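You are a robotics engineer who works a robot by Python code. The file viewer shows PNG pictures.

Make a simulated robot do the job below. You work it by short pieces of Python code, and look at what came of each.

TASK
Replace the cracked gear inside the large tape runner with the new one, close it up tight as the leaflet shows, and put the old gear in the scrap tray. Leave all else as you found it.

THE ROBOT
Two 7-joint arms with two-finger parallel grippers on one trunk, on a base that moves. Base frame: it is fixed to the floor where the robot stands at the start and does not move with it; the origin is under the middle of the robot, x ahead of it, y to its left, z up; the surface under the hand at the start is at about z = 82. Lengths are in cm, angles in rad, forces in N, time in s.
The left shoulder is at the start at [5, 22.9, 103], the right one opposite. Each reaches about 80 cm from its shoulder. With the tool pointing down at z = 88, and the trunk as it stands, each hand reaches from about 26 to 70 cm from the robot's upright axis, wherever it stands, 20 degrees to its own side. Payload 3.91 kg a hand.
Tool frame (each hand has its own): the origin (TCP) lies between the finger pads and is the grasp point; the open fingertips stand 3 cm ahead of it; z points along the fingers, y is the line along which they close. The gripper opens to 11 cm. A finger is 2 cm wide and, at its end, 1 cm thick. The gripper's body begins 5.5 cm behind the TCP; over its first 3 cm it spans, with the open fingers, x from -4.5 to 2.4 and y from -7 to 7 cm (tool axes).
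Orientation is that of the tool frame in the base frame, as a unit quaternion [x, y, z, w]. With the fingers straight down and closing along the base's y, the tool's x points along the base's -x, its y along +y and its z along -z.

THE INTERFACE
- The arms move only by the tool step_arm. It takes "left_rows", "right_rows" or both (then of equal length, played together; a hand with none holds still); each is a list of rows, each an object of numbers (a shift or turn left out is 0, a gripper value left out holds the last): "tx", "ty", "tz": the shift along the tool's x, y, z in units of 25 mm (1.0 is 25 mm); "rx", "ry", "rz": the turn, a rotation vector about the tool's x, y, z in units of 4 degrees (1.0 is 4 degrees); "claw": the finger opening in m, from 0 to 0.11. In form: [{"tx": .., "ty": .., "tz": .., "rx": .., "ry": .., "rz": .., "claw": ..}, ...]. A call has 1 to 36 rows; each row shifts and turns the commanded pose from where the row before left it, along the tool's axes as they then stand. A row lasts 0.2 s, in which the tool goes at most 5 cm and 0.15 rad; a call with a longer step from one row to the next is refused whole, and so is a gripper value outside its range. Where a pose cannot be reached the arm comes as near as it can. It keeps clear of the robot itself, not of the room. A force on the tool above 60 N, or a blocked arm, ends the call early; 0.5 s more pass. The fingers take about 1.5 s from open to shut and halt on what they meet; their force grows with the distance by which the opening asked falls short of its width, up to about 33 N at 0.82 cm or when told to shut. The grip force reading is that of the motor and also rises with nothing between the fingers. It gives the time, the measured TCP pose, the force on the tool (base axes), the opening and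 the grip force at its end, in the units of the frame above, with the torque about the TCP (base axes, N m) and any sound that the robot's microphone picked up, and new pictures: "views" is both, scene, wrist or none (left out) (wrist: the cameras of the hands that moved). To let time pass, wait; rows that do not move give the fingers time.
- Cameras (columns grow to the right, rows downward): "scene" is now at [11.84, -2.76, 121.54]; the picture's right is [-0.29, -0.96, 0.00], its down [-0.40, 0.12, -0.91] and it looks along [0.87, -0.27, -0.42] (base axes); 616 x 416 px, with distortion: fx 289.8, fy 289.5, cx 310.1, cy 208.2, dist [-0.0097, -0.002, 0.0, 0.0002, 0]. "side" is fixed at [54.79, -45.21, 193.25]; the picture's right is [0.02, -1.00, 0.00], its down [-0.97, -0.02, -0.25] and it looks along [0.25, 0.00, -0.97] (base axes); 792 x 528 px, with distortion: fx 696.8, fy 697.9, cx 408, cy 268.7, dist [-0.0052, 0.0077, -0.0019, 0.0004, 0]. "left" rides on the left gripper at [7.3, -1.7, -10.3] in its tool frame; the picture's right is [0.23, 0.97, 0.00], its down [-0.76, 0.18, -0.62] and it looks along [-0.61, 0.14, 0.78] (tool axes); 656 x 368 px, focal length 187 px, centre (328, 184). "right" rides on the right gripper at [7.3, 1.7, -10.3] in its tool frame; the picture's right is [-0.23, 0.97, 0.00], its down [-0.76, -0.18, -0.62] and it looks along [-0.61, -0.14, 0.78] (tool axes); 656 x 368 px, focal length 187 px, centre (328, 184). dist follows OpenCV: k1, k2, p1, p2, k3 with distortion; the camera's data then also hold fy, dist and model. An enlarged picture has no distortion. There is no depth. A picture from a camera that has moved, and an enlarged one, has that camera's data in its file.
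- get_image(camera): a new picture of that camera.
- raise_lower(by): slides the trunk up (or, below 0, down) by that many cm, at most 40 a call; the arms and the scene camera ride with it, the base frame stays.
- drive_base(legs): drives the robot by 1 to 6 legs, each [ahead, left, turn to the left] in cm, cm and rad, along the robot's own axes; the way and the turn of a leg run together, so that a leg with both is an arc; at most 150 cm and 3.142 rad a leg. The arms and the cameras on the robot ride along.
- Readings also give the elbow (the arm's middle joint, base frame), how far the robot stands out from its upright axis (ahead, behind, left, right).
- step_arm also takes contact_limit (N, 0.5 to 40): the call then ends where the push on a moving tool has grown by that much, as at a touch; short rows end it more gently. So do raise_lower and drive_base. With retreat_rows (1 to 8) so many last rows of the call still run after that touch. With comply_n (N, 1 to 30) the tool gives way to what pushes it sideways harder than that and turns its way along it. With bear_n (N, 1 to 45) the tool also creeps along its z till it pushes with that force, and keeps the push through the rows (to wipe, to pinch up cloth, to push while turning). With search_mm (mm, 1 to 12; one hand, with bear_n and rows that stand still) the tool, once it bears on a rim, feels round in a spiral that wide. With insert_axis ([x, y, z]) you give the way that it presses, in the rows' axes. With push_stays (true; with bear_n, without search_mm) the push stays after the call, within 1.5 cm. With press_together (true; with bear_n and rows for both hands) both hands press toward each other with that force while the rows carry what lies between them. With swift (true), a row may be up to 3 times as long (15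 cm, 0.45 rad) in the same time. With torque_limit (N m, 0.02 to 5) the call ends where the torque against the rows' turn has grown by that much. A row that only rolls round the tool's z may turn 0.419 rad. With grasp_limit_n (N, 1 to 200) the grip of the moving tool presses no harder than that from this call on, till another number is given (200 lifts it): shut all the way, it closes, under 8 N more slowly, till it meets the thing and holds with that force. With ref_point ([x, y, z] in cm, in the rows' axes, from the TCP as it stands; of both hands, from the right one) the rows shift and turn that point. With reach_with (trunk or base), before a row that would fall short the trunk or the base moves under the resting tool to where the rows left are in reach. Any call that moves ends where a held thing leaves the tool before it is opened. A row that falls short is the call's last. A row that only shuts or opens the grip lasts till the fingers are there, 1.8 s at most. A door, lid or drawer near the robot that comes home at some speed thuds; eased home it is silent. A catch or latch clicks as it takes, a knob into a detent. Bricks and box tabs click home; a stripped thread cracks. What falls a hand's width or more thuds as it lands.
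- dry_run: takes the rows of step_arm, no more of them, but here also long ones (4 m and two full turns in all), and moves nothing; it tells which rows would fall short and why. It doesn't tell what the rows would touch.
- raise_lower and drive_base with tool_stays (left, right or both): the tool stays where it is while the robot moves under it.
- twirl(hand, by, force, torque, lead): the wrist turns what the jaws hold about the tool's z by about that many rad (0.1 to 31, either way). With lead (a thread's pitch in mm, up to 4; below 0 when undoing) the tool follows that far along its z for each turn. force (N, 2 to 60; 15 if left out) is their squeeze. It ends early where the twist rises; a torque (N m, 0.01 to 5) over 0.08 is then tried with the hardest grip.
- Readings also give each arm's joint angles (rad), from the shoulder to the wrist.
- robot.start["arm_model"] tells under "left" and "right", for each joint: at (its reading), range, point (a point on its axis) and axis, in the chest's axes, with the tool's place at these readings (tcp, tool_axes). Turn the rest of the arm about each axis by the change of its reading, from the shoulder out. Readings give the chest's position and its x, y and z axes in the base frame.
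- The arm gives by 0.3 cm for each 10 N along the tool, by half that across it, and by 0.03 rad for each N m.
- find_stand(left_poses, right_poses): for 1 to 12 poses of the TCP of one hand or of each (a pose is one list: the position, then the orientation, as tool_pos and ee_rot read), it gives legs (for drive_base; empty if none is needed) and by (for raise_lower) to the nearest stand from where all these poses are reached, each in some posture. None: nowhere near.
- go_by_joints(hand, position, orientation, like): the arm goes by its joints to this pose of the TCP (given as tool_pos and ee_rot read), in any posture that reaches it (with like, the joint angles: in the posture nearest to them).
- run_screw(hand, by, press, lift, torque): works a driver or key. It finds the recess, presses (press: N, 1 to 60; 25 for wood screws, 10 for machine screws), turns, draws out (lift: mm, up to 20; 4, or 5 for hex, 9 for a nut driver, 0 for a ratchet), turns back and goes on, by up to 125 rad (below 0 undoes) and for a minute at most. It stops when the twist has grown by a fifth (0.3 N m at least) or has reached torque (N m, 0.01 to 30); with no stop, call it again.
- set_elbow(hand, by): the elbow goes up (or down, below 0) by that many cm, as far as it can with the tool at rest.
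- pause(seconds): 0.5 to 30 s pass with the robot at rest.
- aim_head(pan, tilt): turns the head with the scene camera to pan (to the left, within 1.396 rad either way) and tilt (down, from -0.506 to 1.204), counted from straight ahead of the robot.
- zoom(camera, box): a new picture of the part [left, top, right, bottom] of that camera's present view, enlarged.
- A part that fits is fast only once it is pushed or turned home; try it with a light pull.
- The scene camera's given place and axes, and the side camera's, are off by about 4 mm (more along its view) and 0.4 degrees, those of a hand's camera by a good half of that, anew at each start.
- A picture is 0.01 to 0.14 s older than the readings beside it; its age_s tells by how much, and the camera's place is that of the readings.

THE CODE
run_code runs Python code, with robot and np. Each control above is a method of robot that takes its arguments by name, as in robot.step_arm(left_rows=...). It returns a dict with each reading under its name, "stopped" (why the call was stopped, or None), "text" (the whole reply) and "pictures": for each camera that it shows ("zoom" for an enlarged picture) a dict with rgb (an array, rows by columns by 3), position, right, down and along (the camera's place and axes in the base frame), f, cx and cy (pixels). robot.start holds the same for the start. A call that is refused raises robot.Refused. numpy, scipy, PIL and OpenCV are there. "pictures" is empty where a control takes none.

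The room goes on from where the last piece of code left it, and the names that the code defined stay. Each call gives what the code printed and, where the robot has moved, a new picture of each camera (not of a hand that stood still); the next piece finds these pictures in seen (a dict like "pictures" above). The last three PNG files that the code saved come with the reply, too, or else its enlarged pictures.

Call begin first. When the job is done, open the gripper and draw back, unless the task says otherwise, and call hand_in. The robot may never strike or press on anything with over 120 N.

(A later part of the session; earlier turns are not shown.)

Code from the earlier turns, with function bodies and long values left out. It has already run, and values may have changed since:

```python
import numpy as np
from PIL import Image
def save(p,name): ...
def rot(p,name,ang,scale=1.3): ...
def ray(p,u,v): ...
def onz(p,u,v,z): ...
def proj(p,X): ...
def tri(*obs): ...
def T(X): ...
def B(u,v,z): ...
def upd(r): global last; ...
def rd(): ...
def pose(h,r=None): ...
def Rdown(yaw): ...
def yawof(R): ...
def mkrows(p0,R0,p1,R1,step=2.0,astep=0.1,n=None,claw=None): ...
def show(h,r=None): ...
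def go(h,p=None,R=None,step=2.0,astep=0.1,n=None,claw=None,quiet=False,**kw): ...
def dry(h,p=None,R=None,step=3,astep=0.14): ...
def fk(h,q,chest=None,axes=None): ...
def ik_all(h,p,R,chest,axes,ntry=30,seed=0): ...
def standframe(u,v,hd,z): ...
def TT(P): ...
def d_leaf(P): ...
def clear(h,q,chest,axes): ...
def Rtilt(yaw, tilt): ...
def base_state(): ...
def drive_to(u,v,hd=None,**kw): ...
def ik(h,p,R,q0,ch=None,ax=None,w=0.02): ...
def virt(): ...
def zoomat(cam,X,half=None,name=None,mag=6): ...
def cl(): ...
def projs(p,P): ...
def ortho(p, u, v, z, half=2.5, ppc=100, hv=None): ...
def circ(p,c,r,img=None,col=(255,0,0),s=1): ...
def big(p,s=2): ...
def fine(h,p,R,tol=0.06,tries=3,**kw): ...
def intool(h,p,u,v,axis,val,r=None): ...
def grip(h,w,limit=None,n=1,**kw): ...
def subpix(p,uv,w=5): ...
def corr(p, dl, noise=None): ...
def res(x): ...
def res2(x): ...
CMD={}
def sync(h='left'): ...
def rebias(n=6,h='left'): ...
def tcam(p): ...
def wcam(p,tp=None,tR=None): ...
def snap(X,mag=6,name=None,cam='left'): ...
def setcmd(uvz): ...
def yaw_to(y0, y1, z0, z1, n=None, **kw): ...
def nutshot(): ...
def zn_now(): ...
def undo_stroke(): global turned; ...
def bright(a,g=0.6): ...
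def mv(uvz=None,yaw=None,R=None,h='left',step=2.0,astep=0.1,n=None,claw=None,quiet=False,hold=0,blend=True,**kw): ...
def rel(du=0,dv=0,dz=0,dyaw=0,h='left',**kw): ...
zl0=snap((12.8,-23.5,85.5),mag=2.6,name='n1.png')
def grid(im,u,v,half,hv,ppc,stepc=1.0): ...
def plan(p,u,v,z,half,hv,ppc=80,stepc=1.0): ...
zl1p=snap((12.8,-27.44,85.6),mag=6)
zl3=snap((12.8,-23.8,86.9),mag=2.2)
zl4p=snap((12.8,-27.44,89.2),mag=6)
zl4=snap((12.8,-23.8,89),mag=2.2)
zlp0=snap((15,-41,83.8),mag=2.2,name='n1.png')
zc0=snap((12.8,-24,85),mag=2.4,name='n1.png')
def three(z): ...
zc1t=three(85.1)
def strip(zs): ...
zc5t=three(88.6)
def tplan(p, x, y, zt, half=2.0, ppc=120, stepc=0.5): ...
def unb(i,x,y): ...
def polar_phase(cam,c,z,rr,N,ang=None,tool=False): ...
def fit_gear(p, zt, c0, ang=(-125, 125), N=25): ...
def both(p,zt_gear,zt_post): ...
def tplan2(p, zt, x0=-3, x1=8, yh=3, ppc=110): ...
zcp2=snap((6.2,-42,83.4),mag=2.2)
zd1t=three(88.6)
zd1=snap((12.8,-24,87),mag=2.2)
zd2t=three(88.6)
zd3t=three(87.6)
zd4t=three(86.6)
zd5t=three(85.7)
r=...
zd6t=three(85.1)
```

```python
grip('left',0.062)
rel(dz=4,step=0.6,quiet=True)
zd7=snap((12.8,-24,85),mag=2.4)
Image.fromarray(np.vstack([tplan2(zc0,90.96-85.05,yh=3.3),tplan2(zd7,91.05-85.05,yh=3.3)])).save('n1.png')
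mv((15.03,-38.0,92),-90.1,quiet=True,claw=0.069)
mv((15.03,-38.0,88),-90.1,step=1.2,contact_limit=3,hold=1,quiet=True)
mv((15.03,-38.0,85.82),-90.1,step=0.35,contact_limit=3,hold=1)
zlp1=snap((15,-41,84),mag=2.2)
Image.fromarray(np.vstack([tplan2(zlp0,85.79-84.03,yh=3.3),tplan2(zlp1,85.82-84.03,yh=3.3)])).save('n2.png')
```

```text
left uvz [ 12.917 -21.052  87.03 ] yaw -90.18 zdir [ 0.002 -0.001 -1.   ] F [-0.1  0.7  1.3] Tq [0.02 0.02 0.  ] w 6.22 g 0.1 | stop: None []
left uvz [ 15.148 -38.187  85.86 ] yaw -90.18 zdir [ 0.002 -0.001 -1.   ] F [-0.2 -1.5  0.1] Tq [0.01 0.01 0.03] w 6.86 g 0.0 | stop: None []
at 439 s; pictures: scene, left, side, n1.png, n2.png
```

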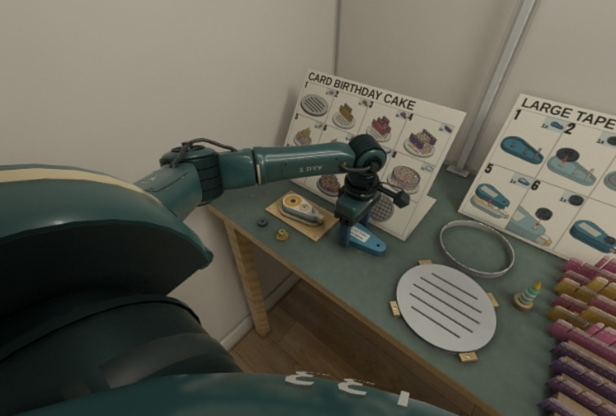

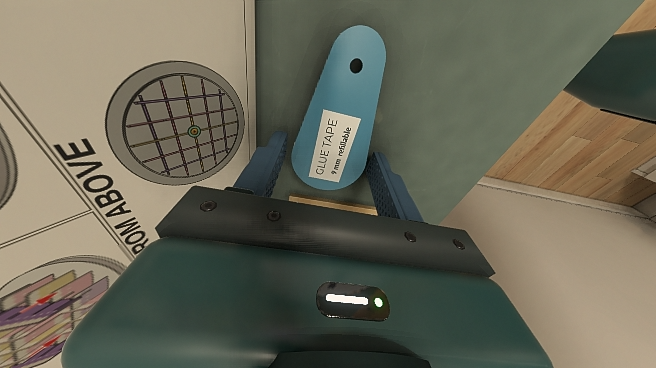

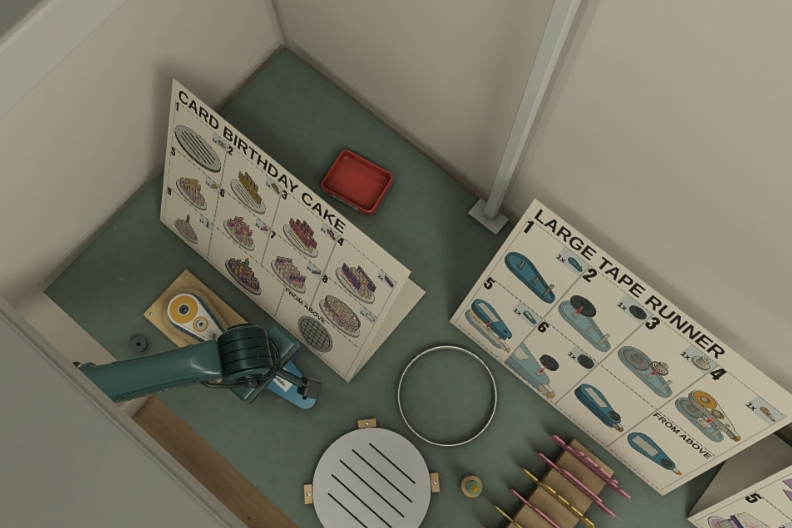

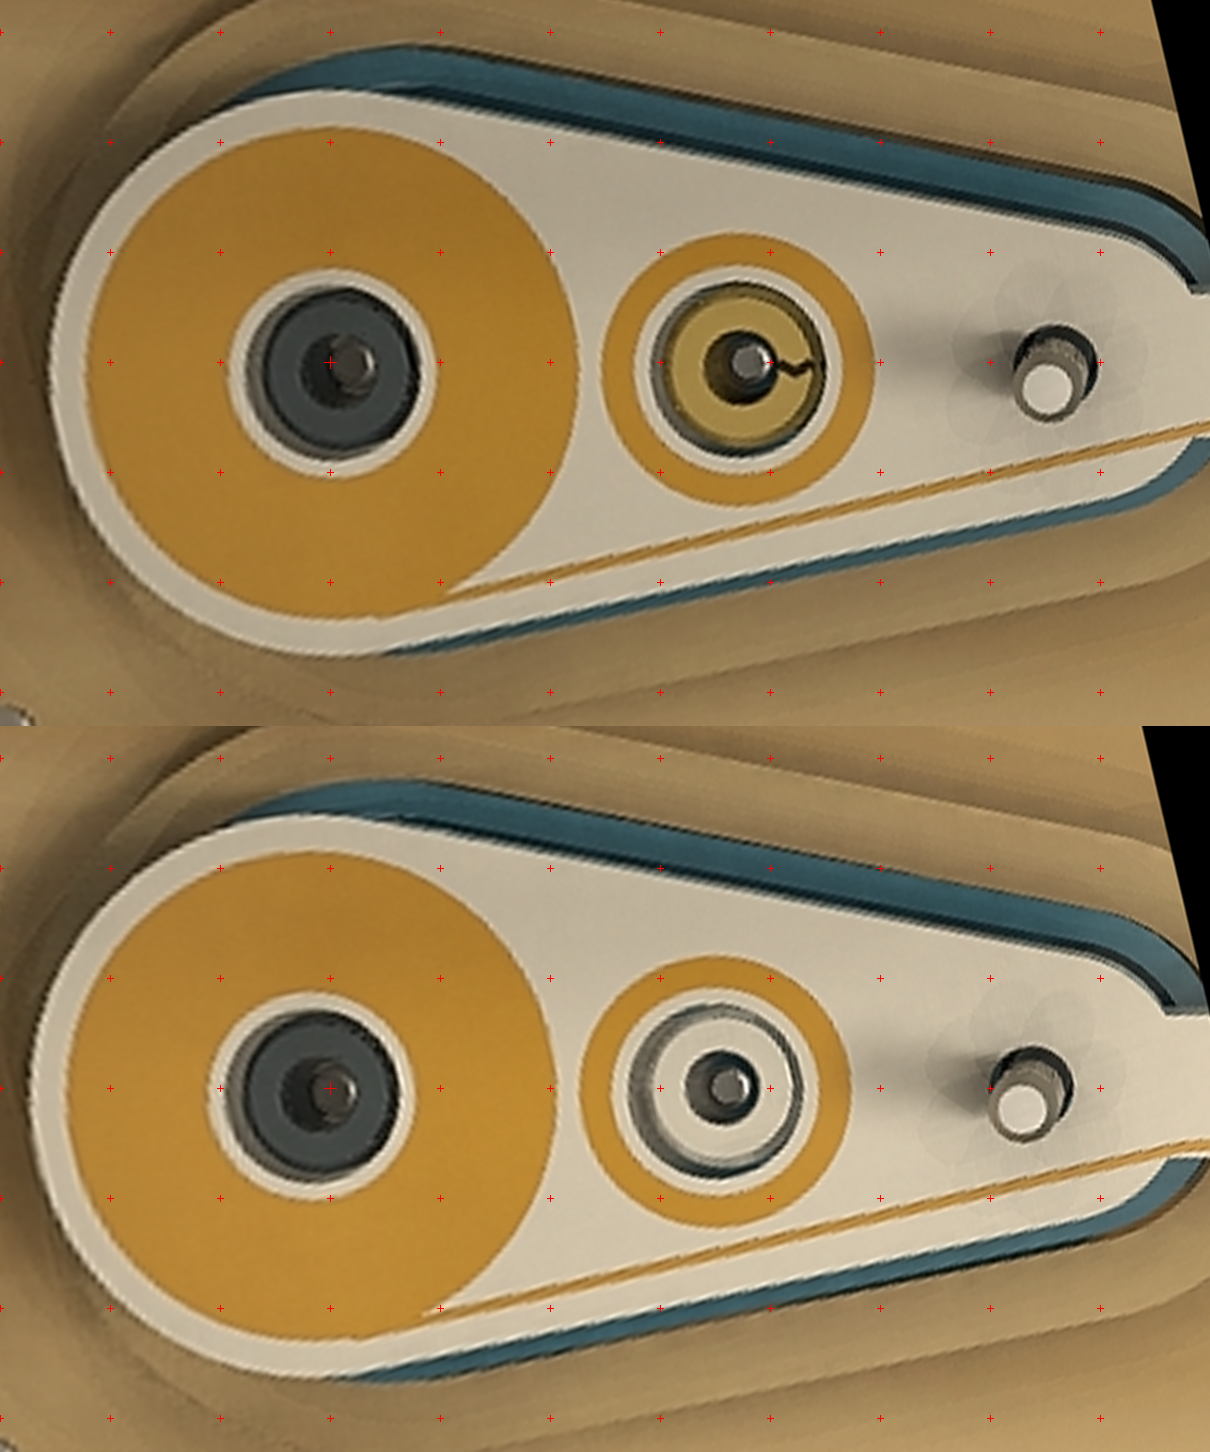

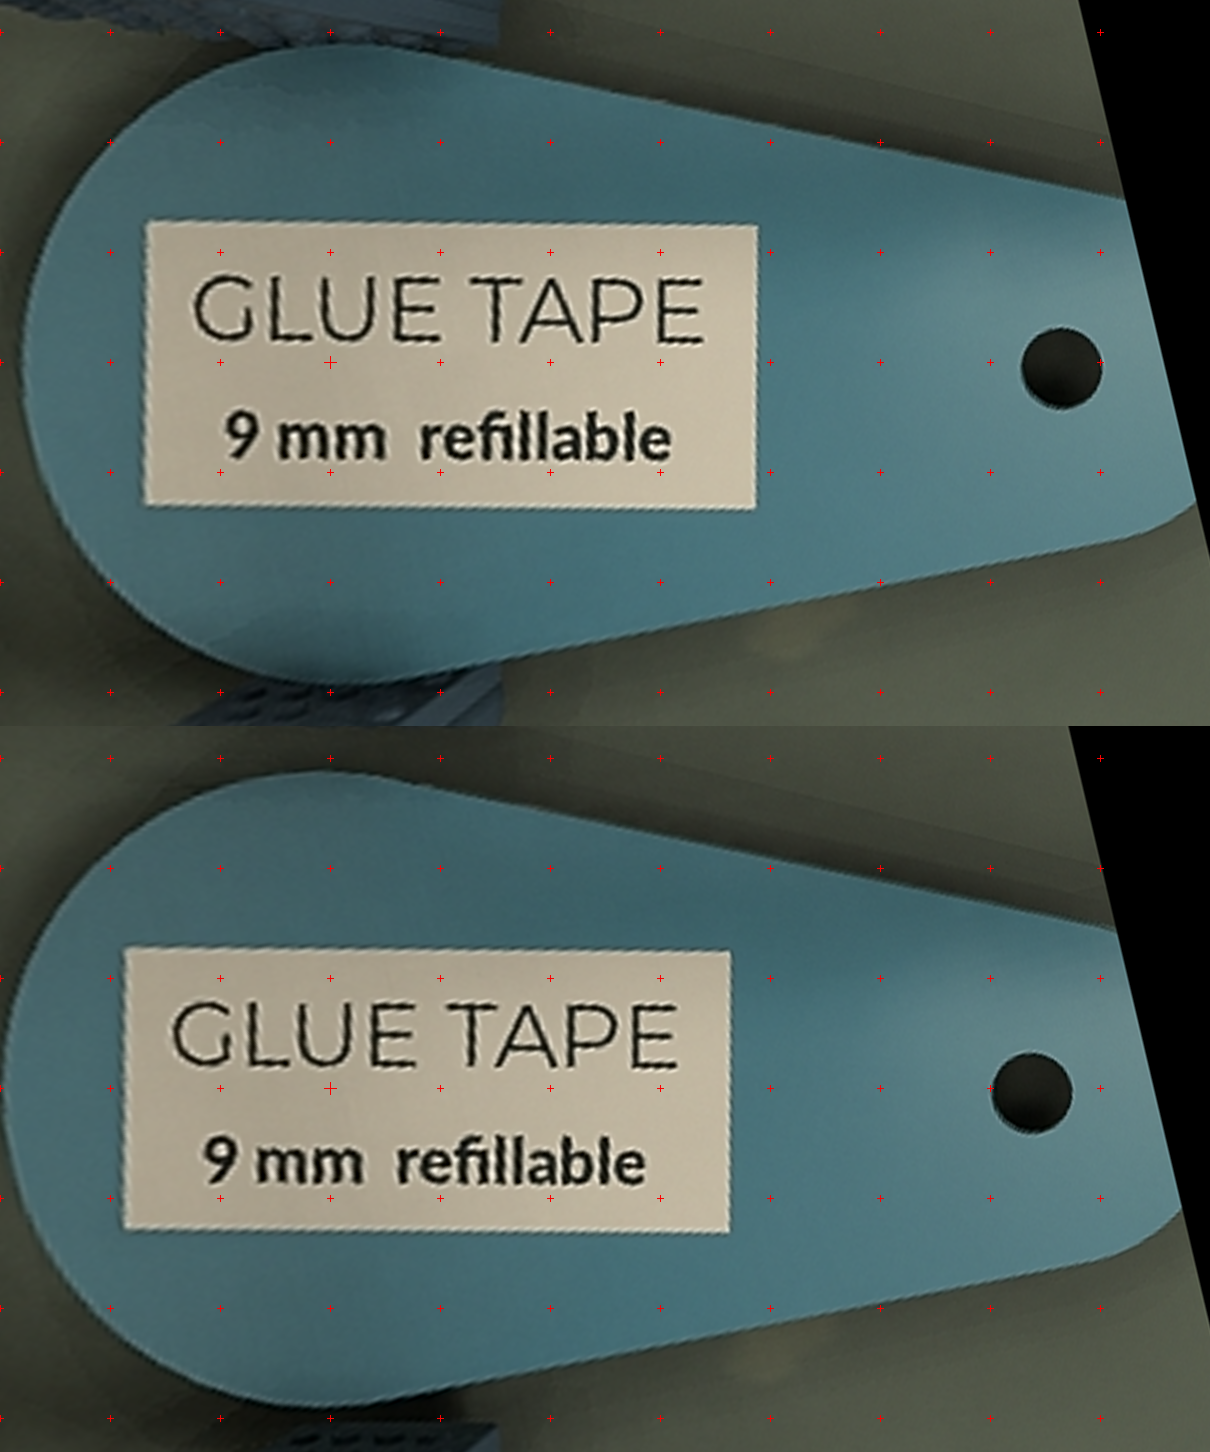

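```python
rel(dv=0.24,dz=-0.08,hold=1)
setcmd((15.08,-37.95,85.82))
grip('left',0.0,14,n=4)
rel(dz=1.0,step=0.25,quiet=True); rel(dz=5.6,step=1.5,quiet=True)
mv((12.78,-20.86,92.3),-89.3,quiet=True)
mv((12.78,-20.86,90.9),-89.3,step=0.3,contact_limit=3,hold=1)
ze1p=snap((12.8,-27.44,89.1),mag=6); ze1=snap((12.8,-23.8,89),mag=2.2)
Image.fromarray(np.hstack([zl4p['rgb'],ze1p['rgb']])).save('n1.png')
Image.fromarray(np.vstack([tplan2(zl4,1.85,yh=3.5),tplan2(ze1,1.85,yh=3.5)])).save('n2.png')
zoomat('scene',B(12.8,-24,86),name='n3.png');
```

```text
left uvz [ 15.074 -37.874  85.66 ] yaw -90.18 zdir [ 0.002 -0.001 -1.   ] F [-1.  -0.3  0. ] Tq [-0.   -0.03  0.  ] w 6.86 g 0.0 | stop: None []
left uvz [ 15.055 -37.851  85.65 ] yaw -90.18 zdir [ 0.001 -0.003 -1.   ] F [ 0.4  0.9 -0.6] Tq [ 0.03 -0.02  0.03] w 5.86 g 13.1 | stop: None []
left uvz [ 12.838 -20.795  90.8  ] yaw -89.30 zdir [ 0.  0. -1.] F [-1.4 -0.4  0. ] Tq [ 0.02 -0.02  0.01] w 5.86 g 12.0 | stop: None []
at 448 s; pictures: scene, left, side, n1.png, n2.png, n3.png
```

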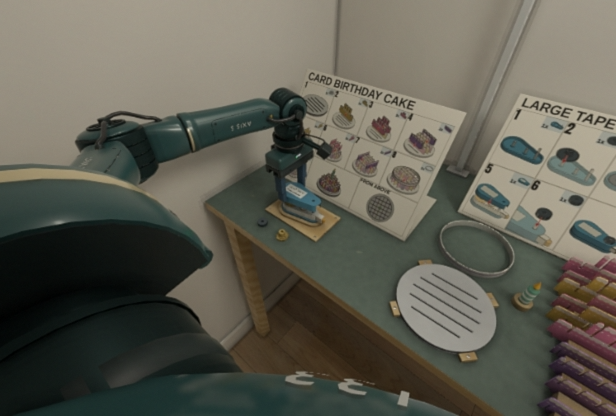

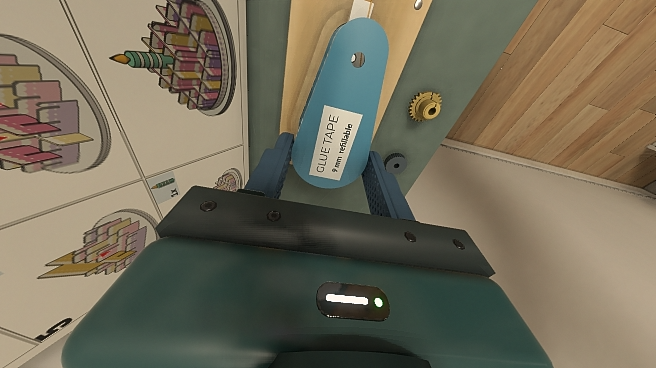

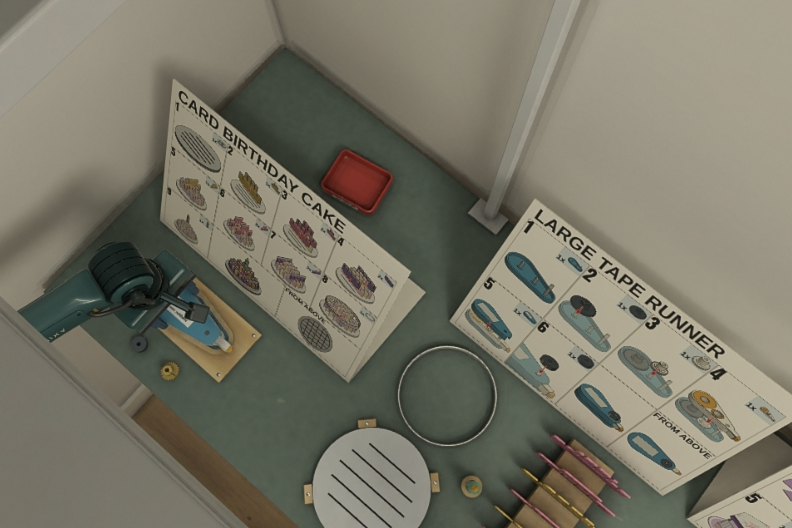

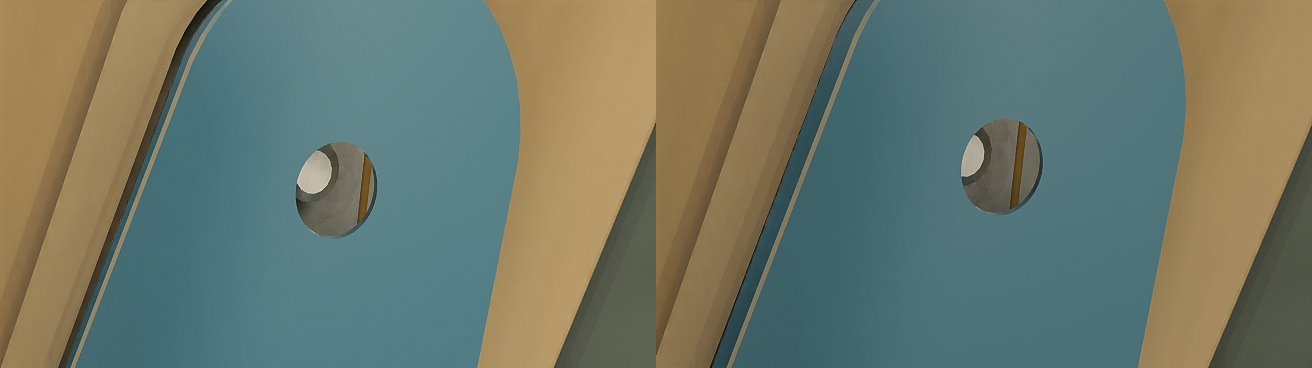

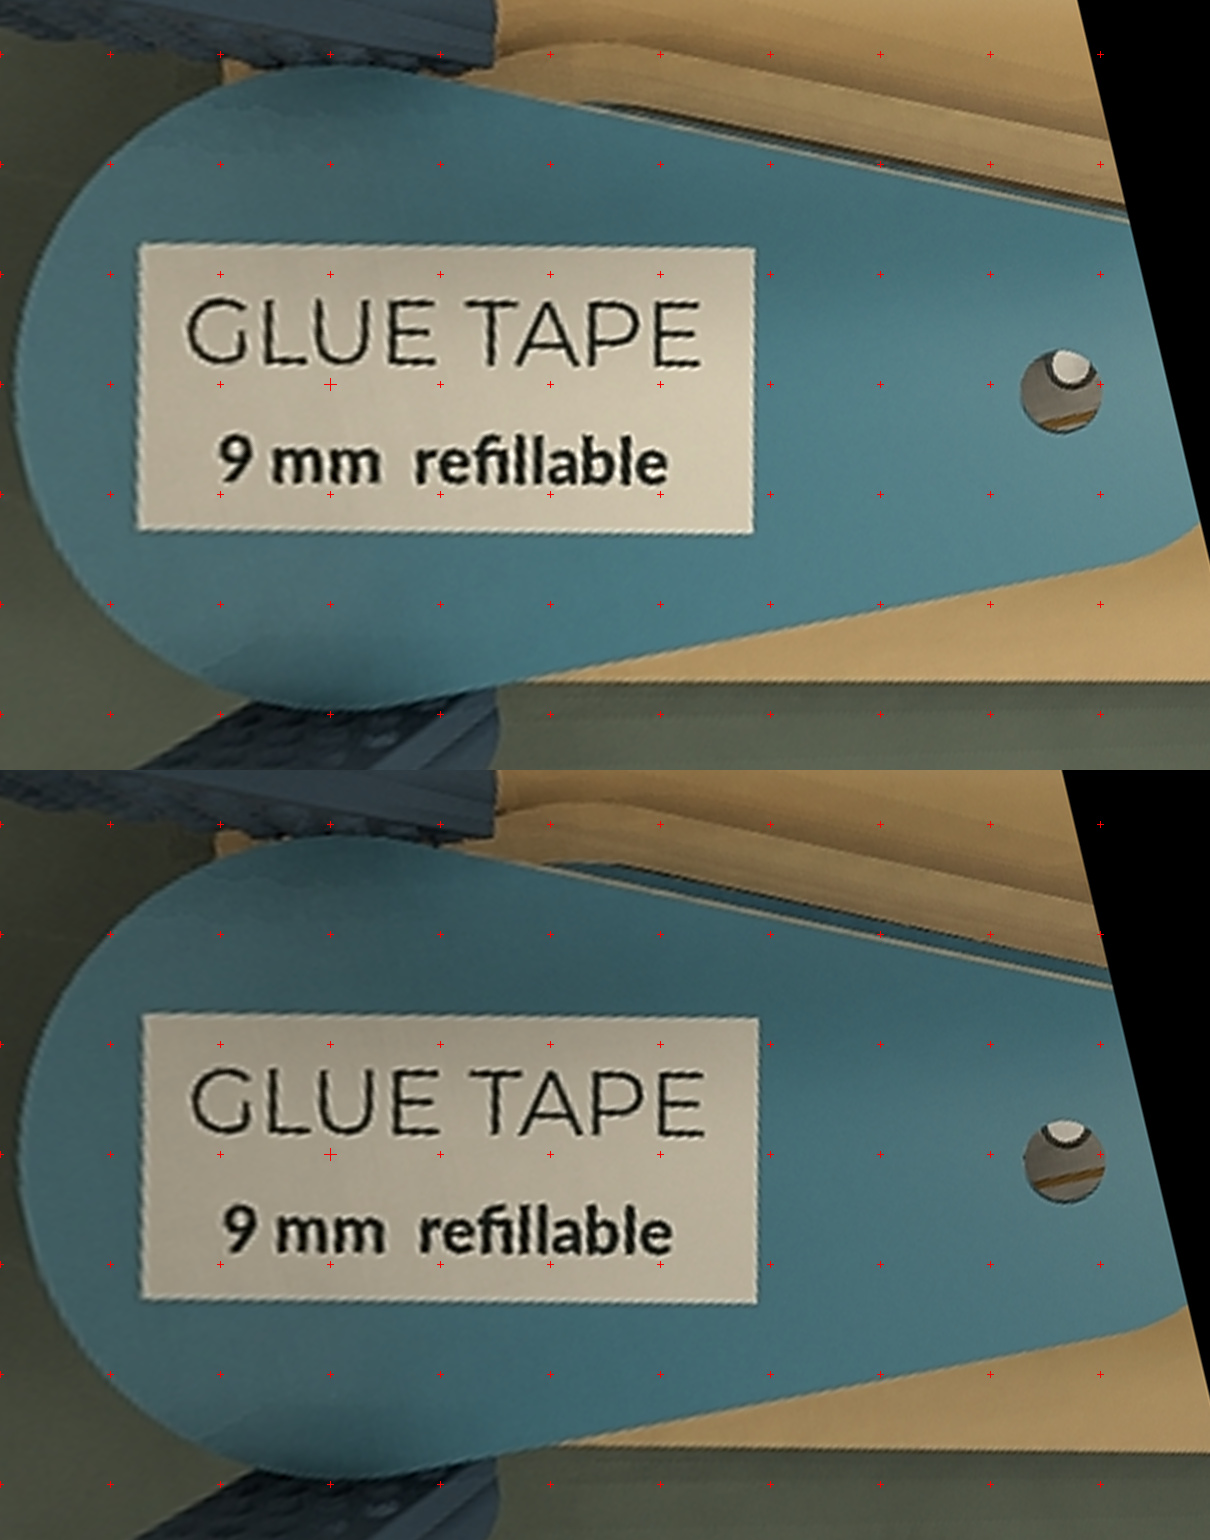

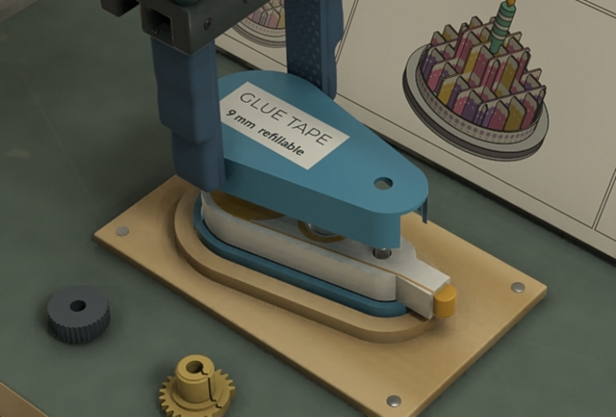

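```python
rel(du=0.025,dv=0.11,hold=1,quiet=True)
r=rel(dz=-1.85,step=0.15,contact_limit=2.5,hold=1)
ze2p=snap((12.8,-27.44,87.2),mag=6); ze2=snap((12.8,-23.8,87.2),mag=2.2)
Image.fromarray(np.hstack([tplan(ze2p,6.65,0,1.85,half=1,ppc=250,stepc=.25),tplan(ze2p,6.65,0,89.03-86.72,half=1,ppc=250,stepc=.25)])).save('n1.png')
Image.fromarray(np.vstack([tplan2(zl3,1.85,yh=3.5),tplan2(ze2,1.85,yh=3.5)])).save('n2.png')
```

```text
left uvz [ 12.777 -20.831  89.01 ] yaw -89.30 zdir [ 0.  0. -1.] F [-1.2  0.2  0. ] Tq [0.02 0.   0.  ] w 5.86 g 11.9 | stop: None []
at 451 s; pictures: scene, left, side, n1.png, n2.png
```

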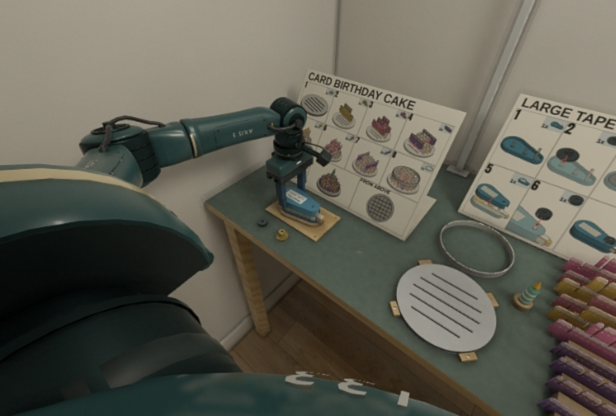

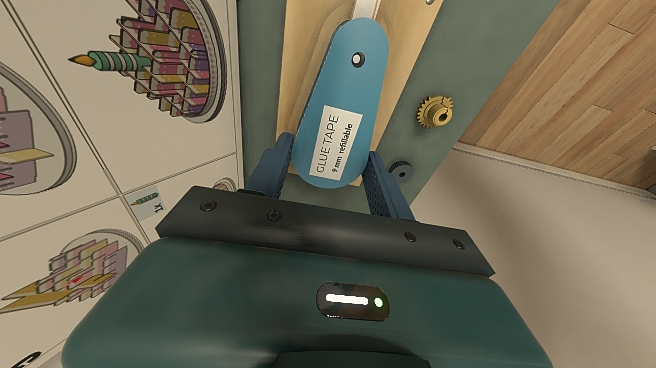

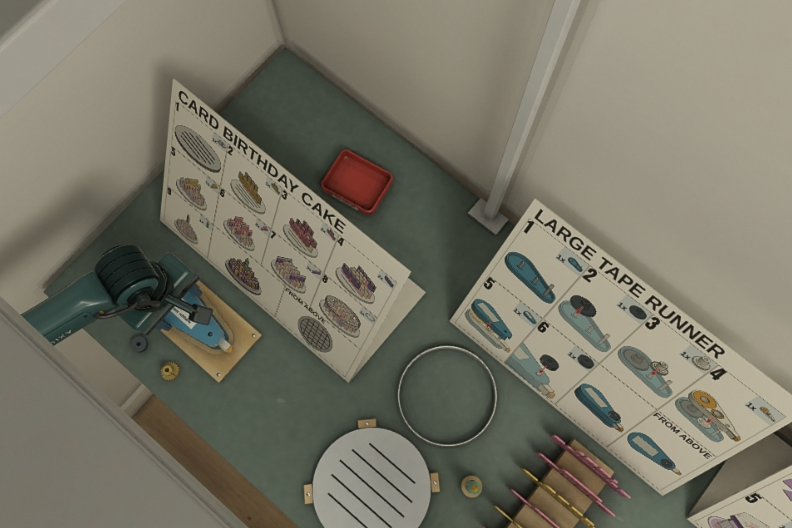

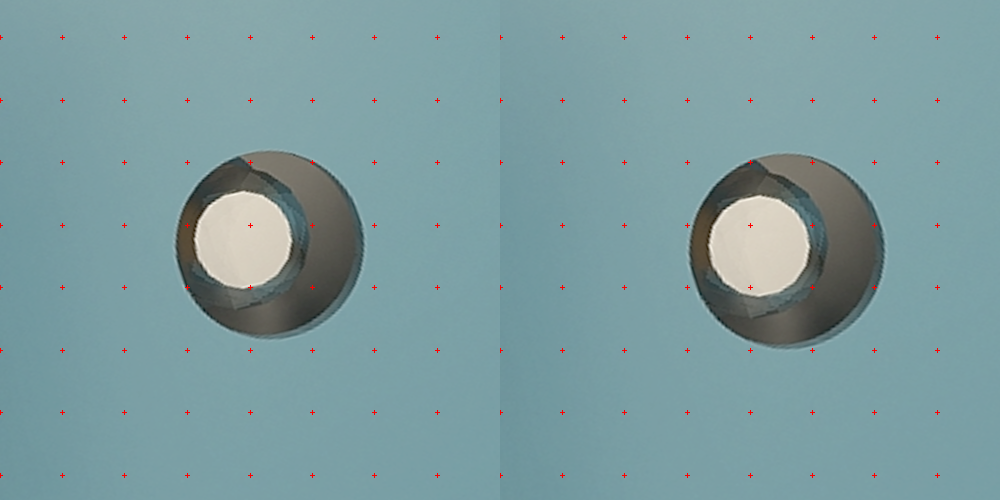

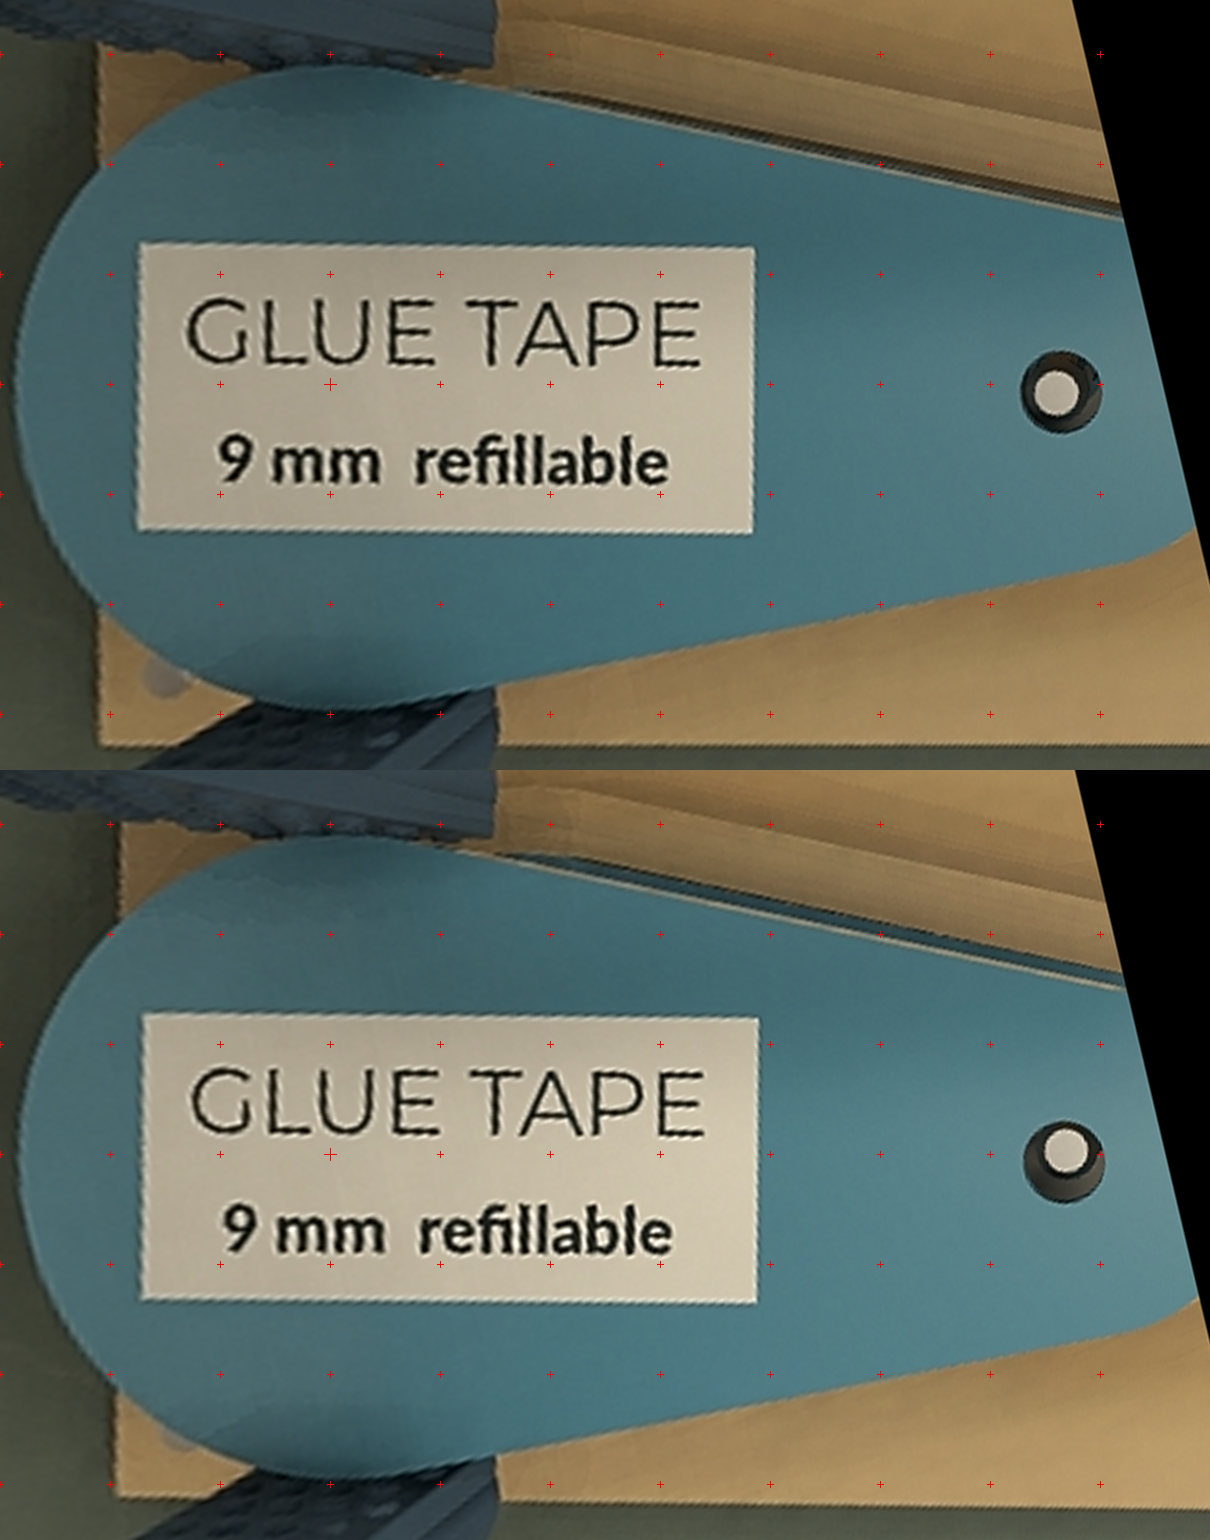

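```python
rel(du=0.045,hold=1,quiet=True)
setcmd((12.82,-20.82,89.03))
r=rel(dz=-0.9,step=0.06,contact_limit=2.5,hold=1)
ze3p=snap((12.8,-27.44,86.3),mag=6)
if not r['stopped']:
    r=rel(dz=-1.1,step=0.06,contact_limit=4,hold=1)
ze4p=snap((12.8,-27.44,85.6),mag=6)
print(T(CMD['left'][0])); print(r['text'][-400:])
Image.fromarray(np.hstack([ze3p['rgb'],ze4p['rgb'],zl1p['rgb']])).save('n1.png')
zoomat('scene',B(12.8,-24,85),name='n3.png');
```

```text
left uvz [ 12.755 -20.772  88.   ] yaw -89.30 zdir [ 0.002 -0.001 -1.   ] F [-0.2 -0.5 -1.3] Tq [-0.04  0.02 -0.02] w 5.86 g 12.6 | stop: None []
left uvz [ 12.836 -20.745  87.49 ] yaw -89.30 zdir [ 0.  0. -1.] F [ 0.2 -0.5  0.6] Tq [ 0.   -0.04 -0.03] w 5.86 g 12.3 | stop: stopped in row 14 (left hand): the force on the tool changed by as much as was asked; the commanded pose now lies on the row's line, as far along as the tool got []
[ 12.82 -20.82  87.49]
9.8]
robot x, y, heading: [9.9, -13.18, -0.685]
stands out: [53.9, 29.5, 55.9, 51.6]
chest position: [9.47, -13.39, 118.43]
chest axes: [[0.7747, -0.6324, 0.0], [0.6324, 0.7747, 0.0001], [-0.0001, 0.0, 1.0]]
head pan, tilt: [0.702, 0.752]
stopped in row 14 (left hand): the force on the tool changed by as much as was asked; the commanded pose now lies on the row's line, as far along as the tool got
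at 459 s; pictures: scene, left, side, n1.png, n3.png
```

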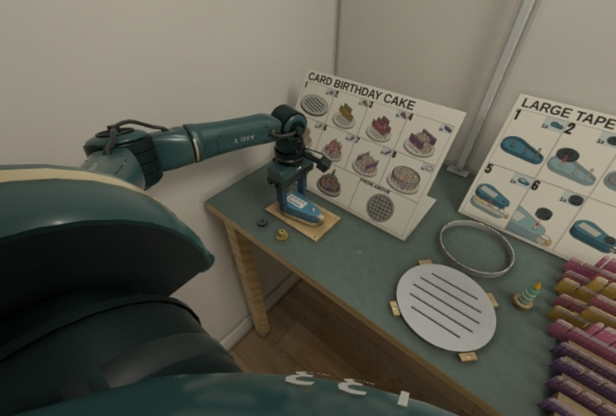

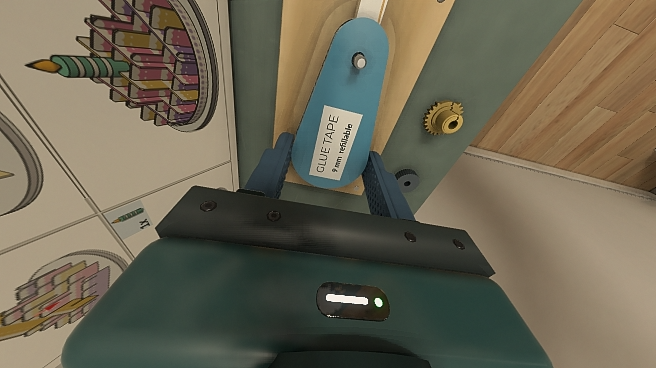

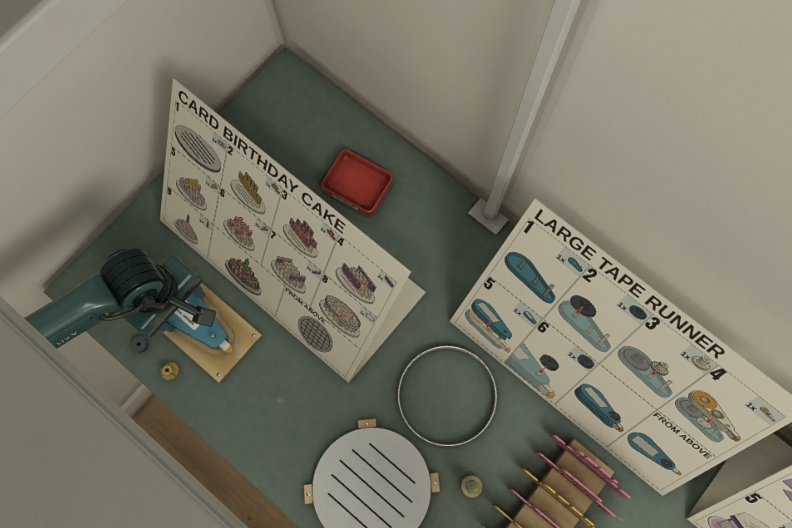

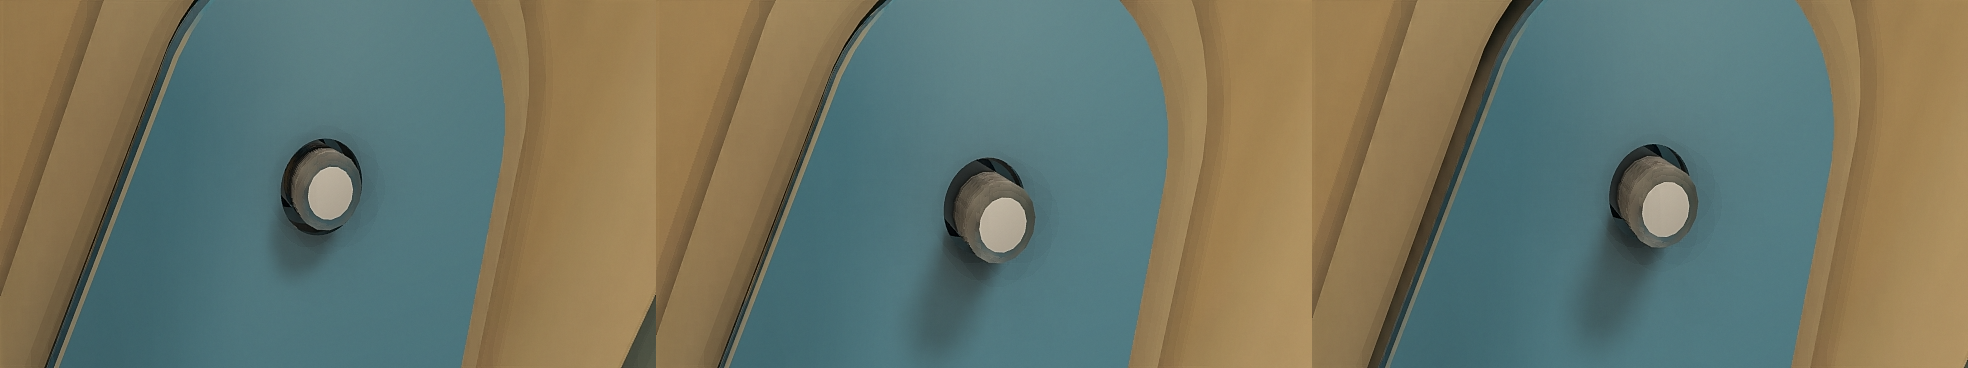

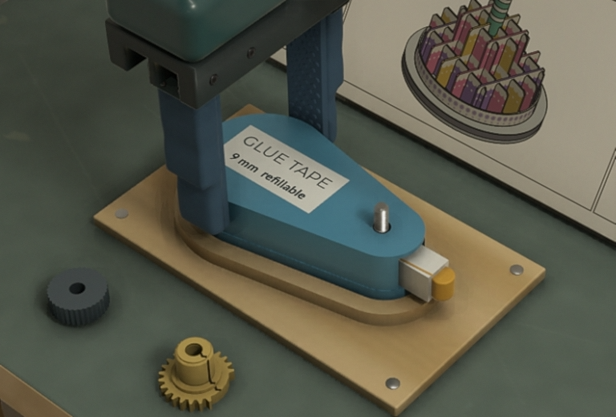

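```python
grip('left',0.07)
rel(dz=4.5,step=0.7,quiet=True)
ze5=snap((12.8,-23.5,85.5),mag=2.6)
Image.fromarray(np.vstack([tplan2(zl0,91.9-85.58,yh=3.5),tplan2(ze5,91.95-85.58,yh=3.5)])).save('n1.png')
mv((4.2,-18.5,92),-90,quiet=True,claw=0.034); grip('left',0.034)
mv((4.2,-18.5,87),-90,step=1.2,contact_limit=3,hold=1,quiet=True)
mv((4.2,-18.5,85.3),-90,step=0.3,contact_limit=3,hold=1)
zf0=snap((4.2,-18.5,82.8),mag=6)
Image.fromarray(tplan(zf0,0,0,85.3-82.95,half=2,ppc=150)).save('n2.png')
```

```text
left uvz [ 12.83  -20.737  87.49 ] yaw -89.30 zdir [ 0.  0. -1.] F [-0.5 -0.4  0.1] Tq [ 0.02 -0.01 -0.03] w 6.96 g 0.1 | stop: None []
left uvz [  4.335 -18.352  91.91 ] yaw -89.92 zdir [-0.002 -0.004 -1.   ] F [-0.5  0.5  0.2] Tq [0.   0.01 0.03] w 3.34 g 0.0 | stop: None []
left uvz [  4.245 -18.463  85.13 ] yaw -89.92 zdir [-0.003 -0.001 -1.   ] F [ 0.7 -0.4  0. ] Tq [0.02 0.02 0.  ] w 3.34 g 0.1 | stop: None []
at 468 s; pictures: scene, left, side, n1.png, n2.png
```

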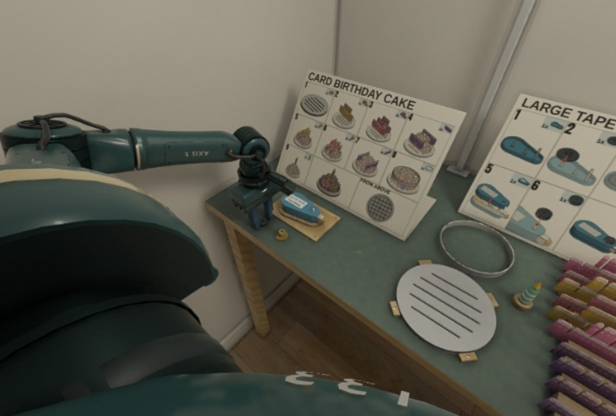

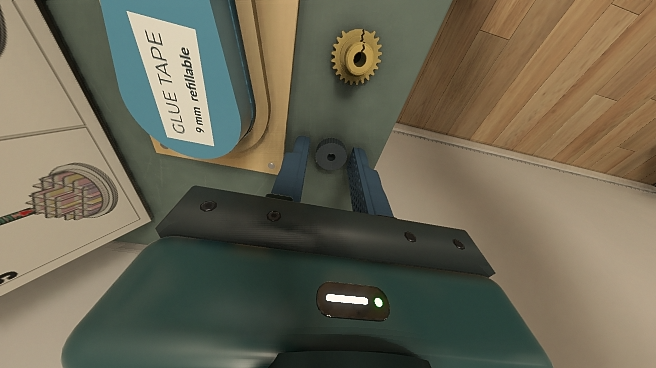

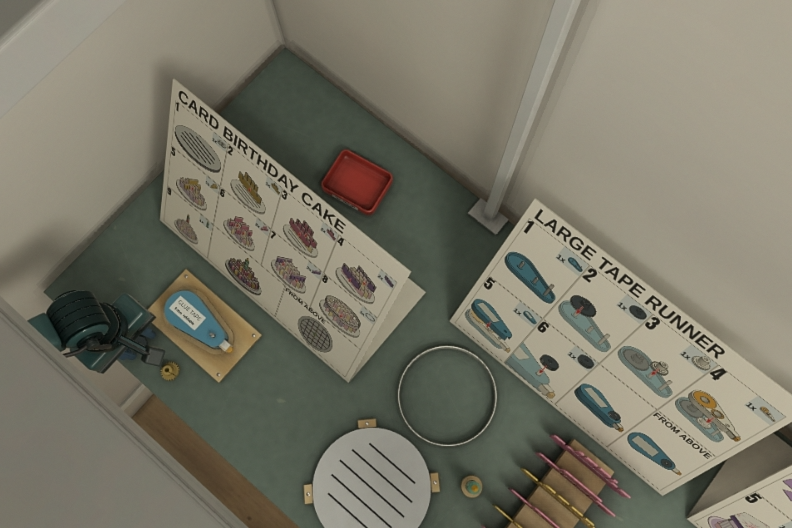

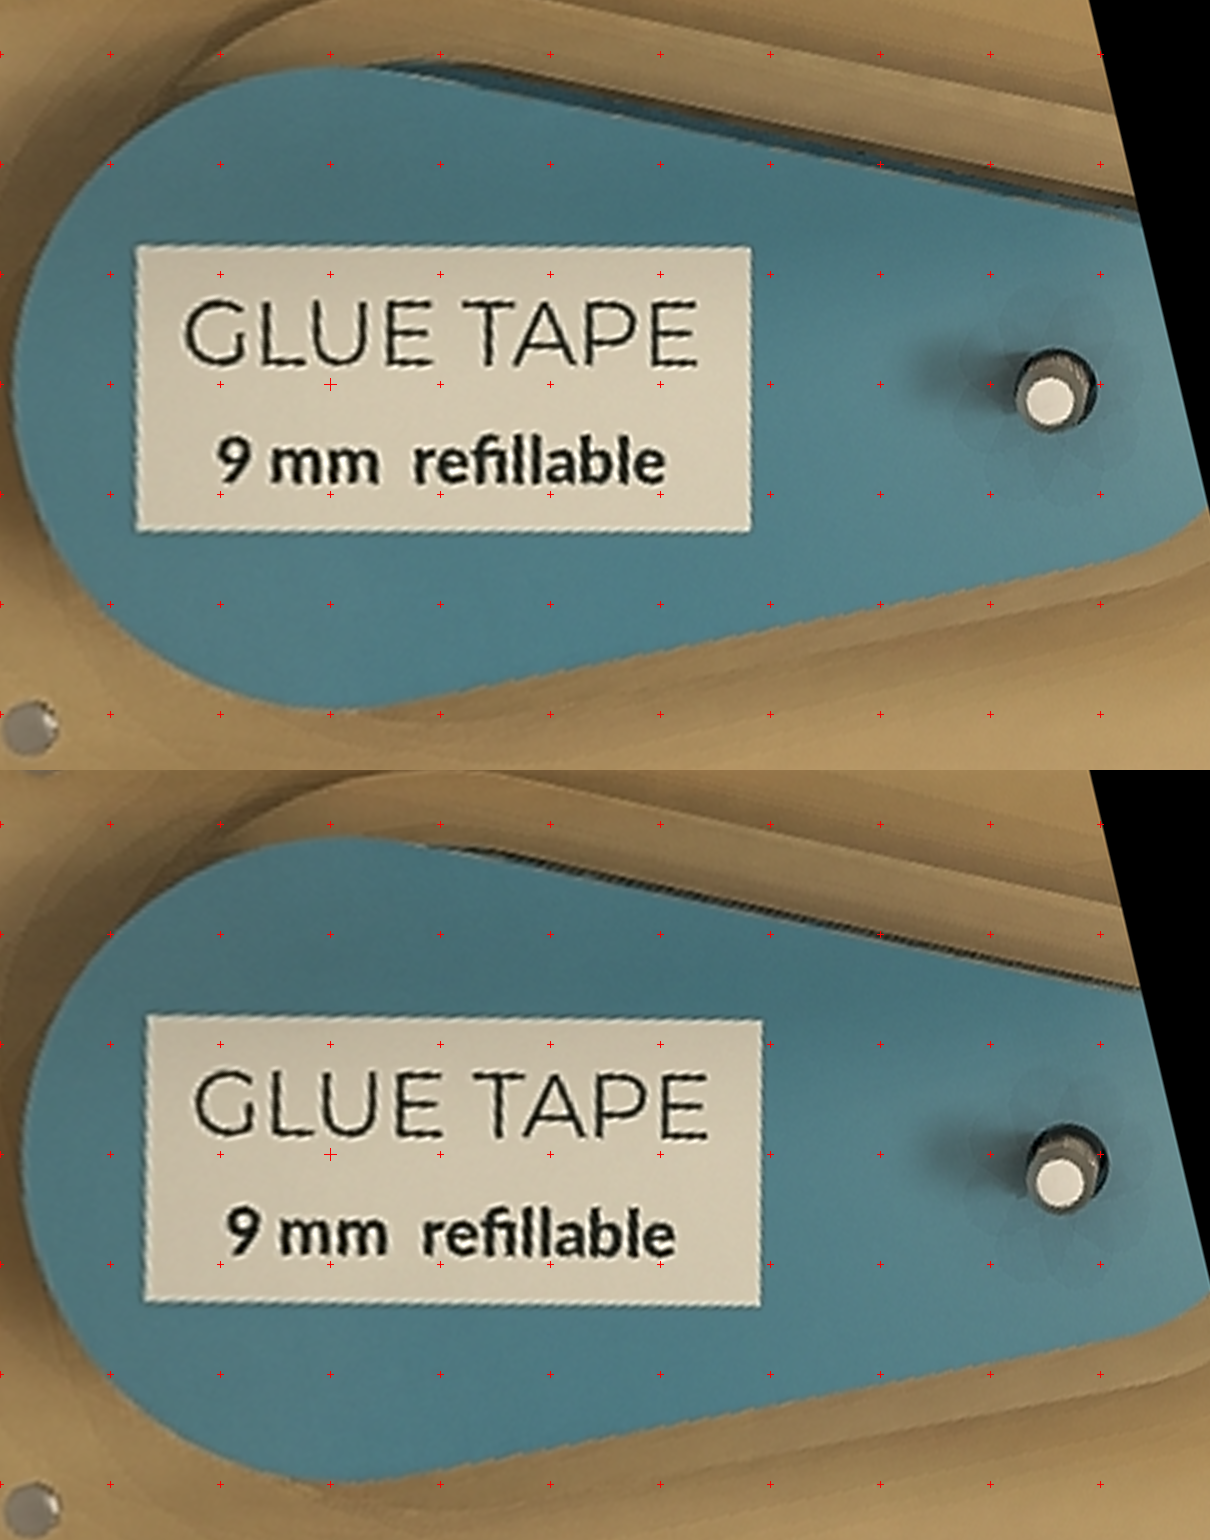

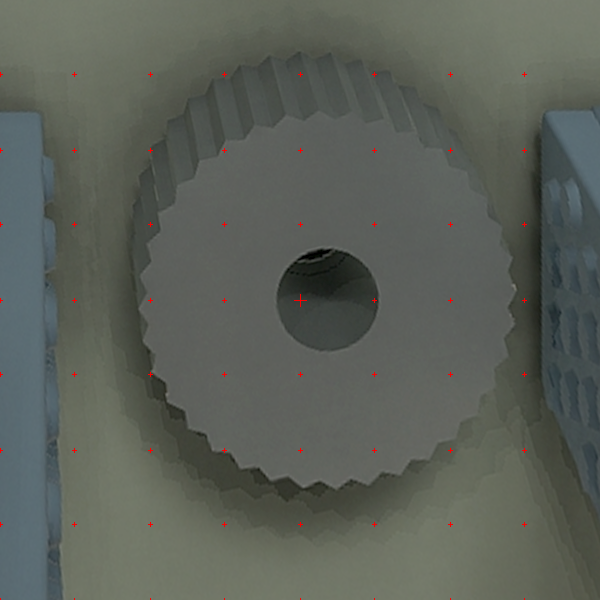

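```python
rel(du=-0.14,dv=-0.06,hold=1,quiet=True)
setcmd((4.13,-18.53,85.2))
grip('left',0.0,14,n=4)
zf1=snap((4.2,-18.5,82.8),mag=6)
rel(dz=1.0,step=0.25,quiet=True); rel(dz=6,step=1.5,quiet=True)
mv((12.82,-27.44,92.2),-90,quiet=True)
mv((12.82,-27.44,90.3),-90,step=0.3,contact_limit=3,hold=1)
zf2=snap((12.8,-27.44,87.3),mag=6); zf2w=snap((12.8,-26,86),mag=3)
Image.fromarray(np.hstack([tplan(zf1,0,0,2.25,half=2,ppc=150),tplan(zf2,0,0,2.25,half=2,ppc=150)])).save('n1.png')
save(zf2w,'n2.png')
zsf=zoomat('scene',B(12.8,-26,86),name='n3.png')
```

```text
left uvz [  4.11  -18.534  85.14 ] yaw -89.92 zdir [-0.002 -0.004 -1.   ] F [ 0.5 -0.5 -0.5] Tq [-0.03  0.03 -0.02] w 2.41 g 11.8 | stop: None []
left uvz [ 12.773 -27.5    90.3  ] yaw -89.92 zdir [ 0.003  0.005 -1.   ] F [ 0.1  0.2 -0.6] Tq [-0.01 -0.01  0.04] w 2.41 g 11.8 | stop: None []
at 476 s; pictures: scene, left, side, n1.png, n2.png, n3.png
```

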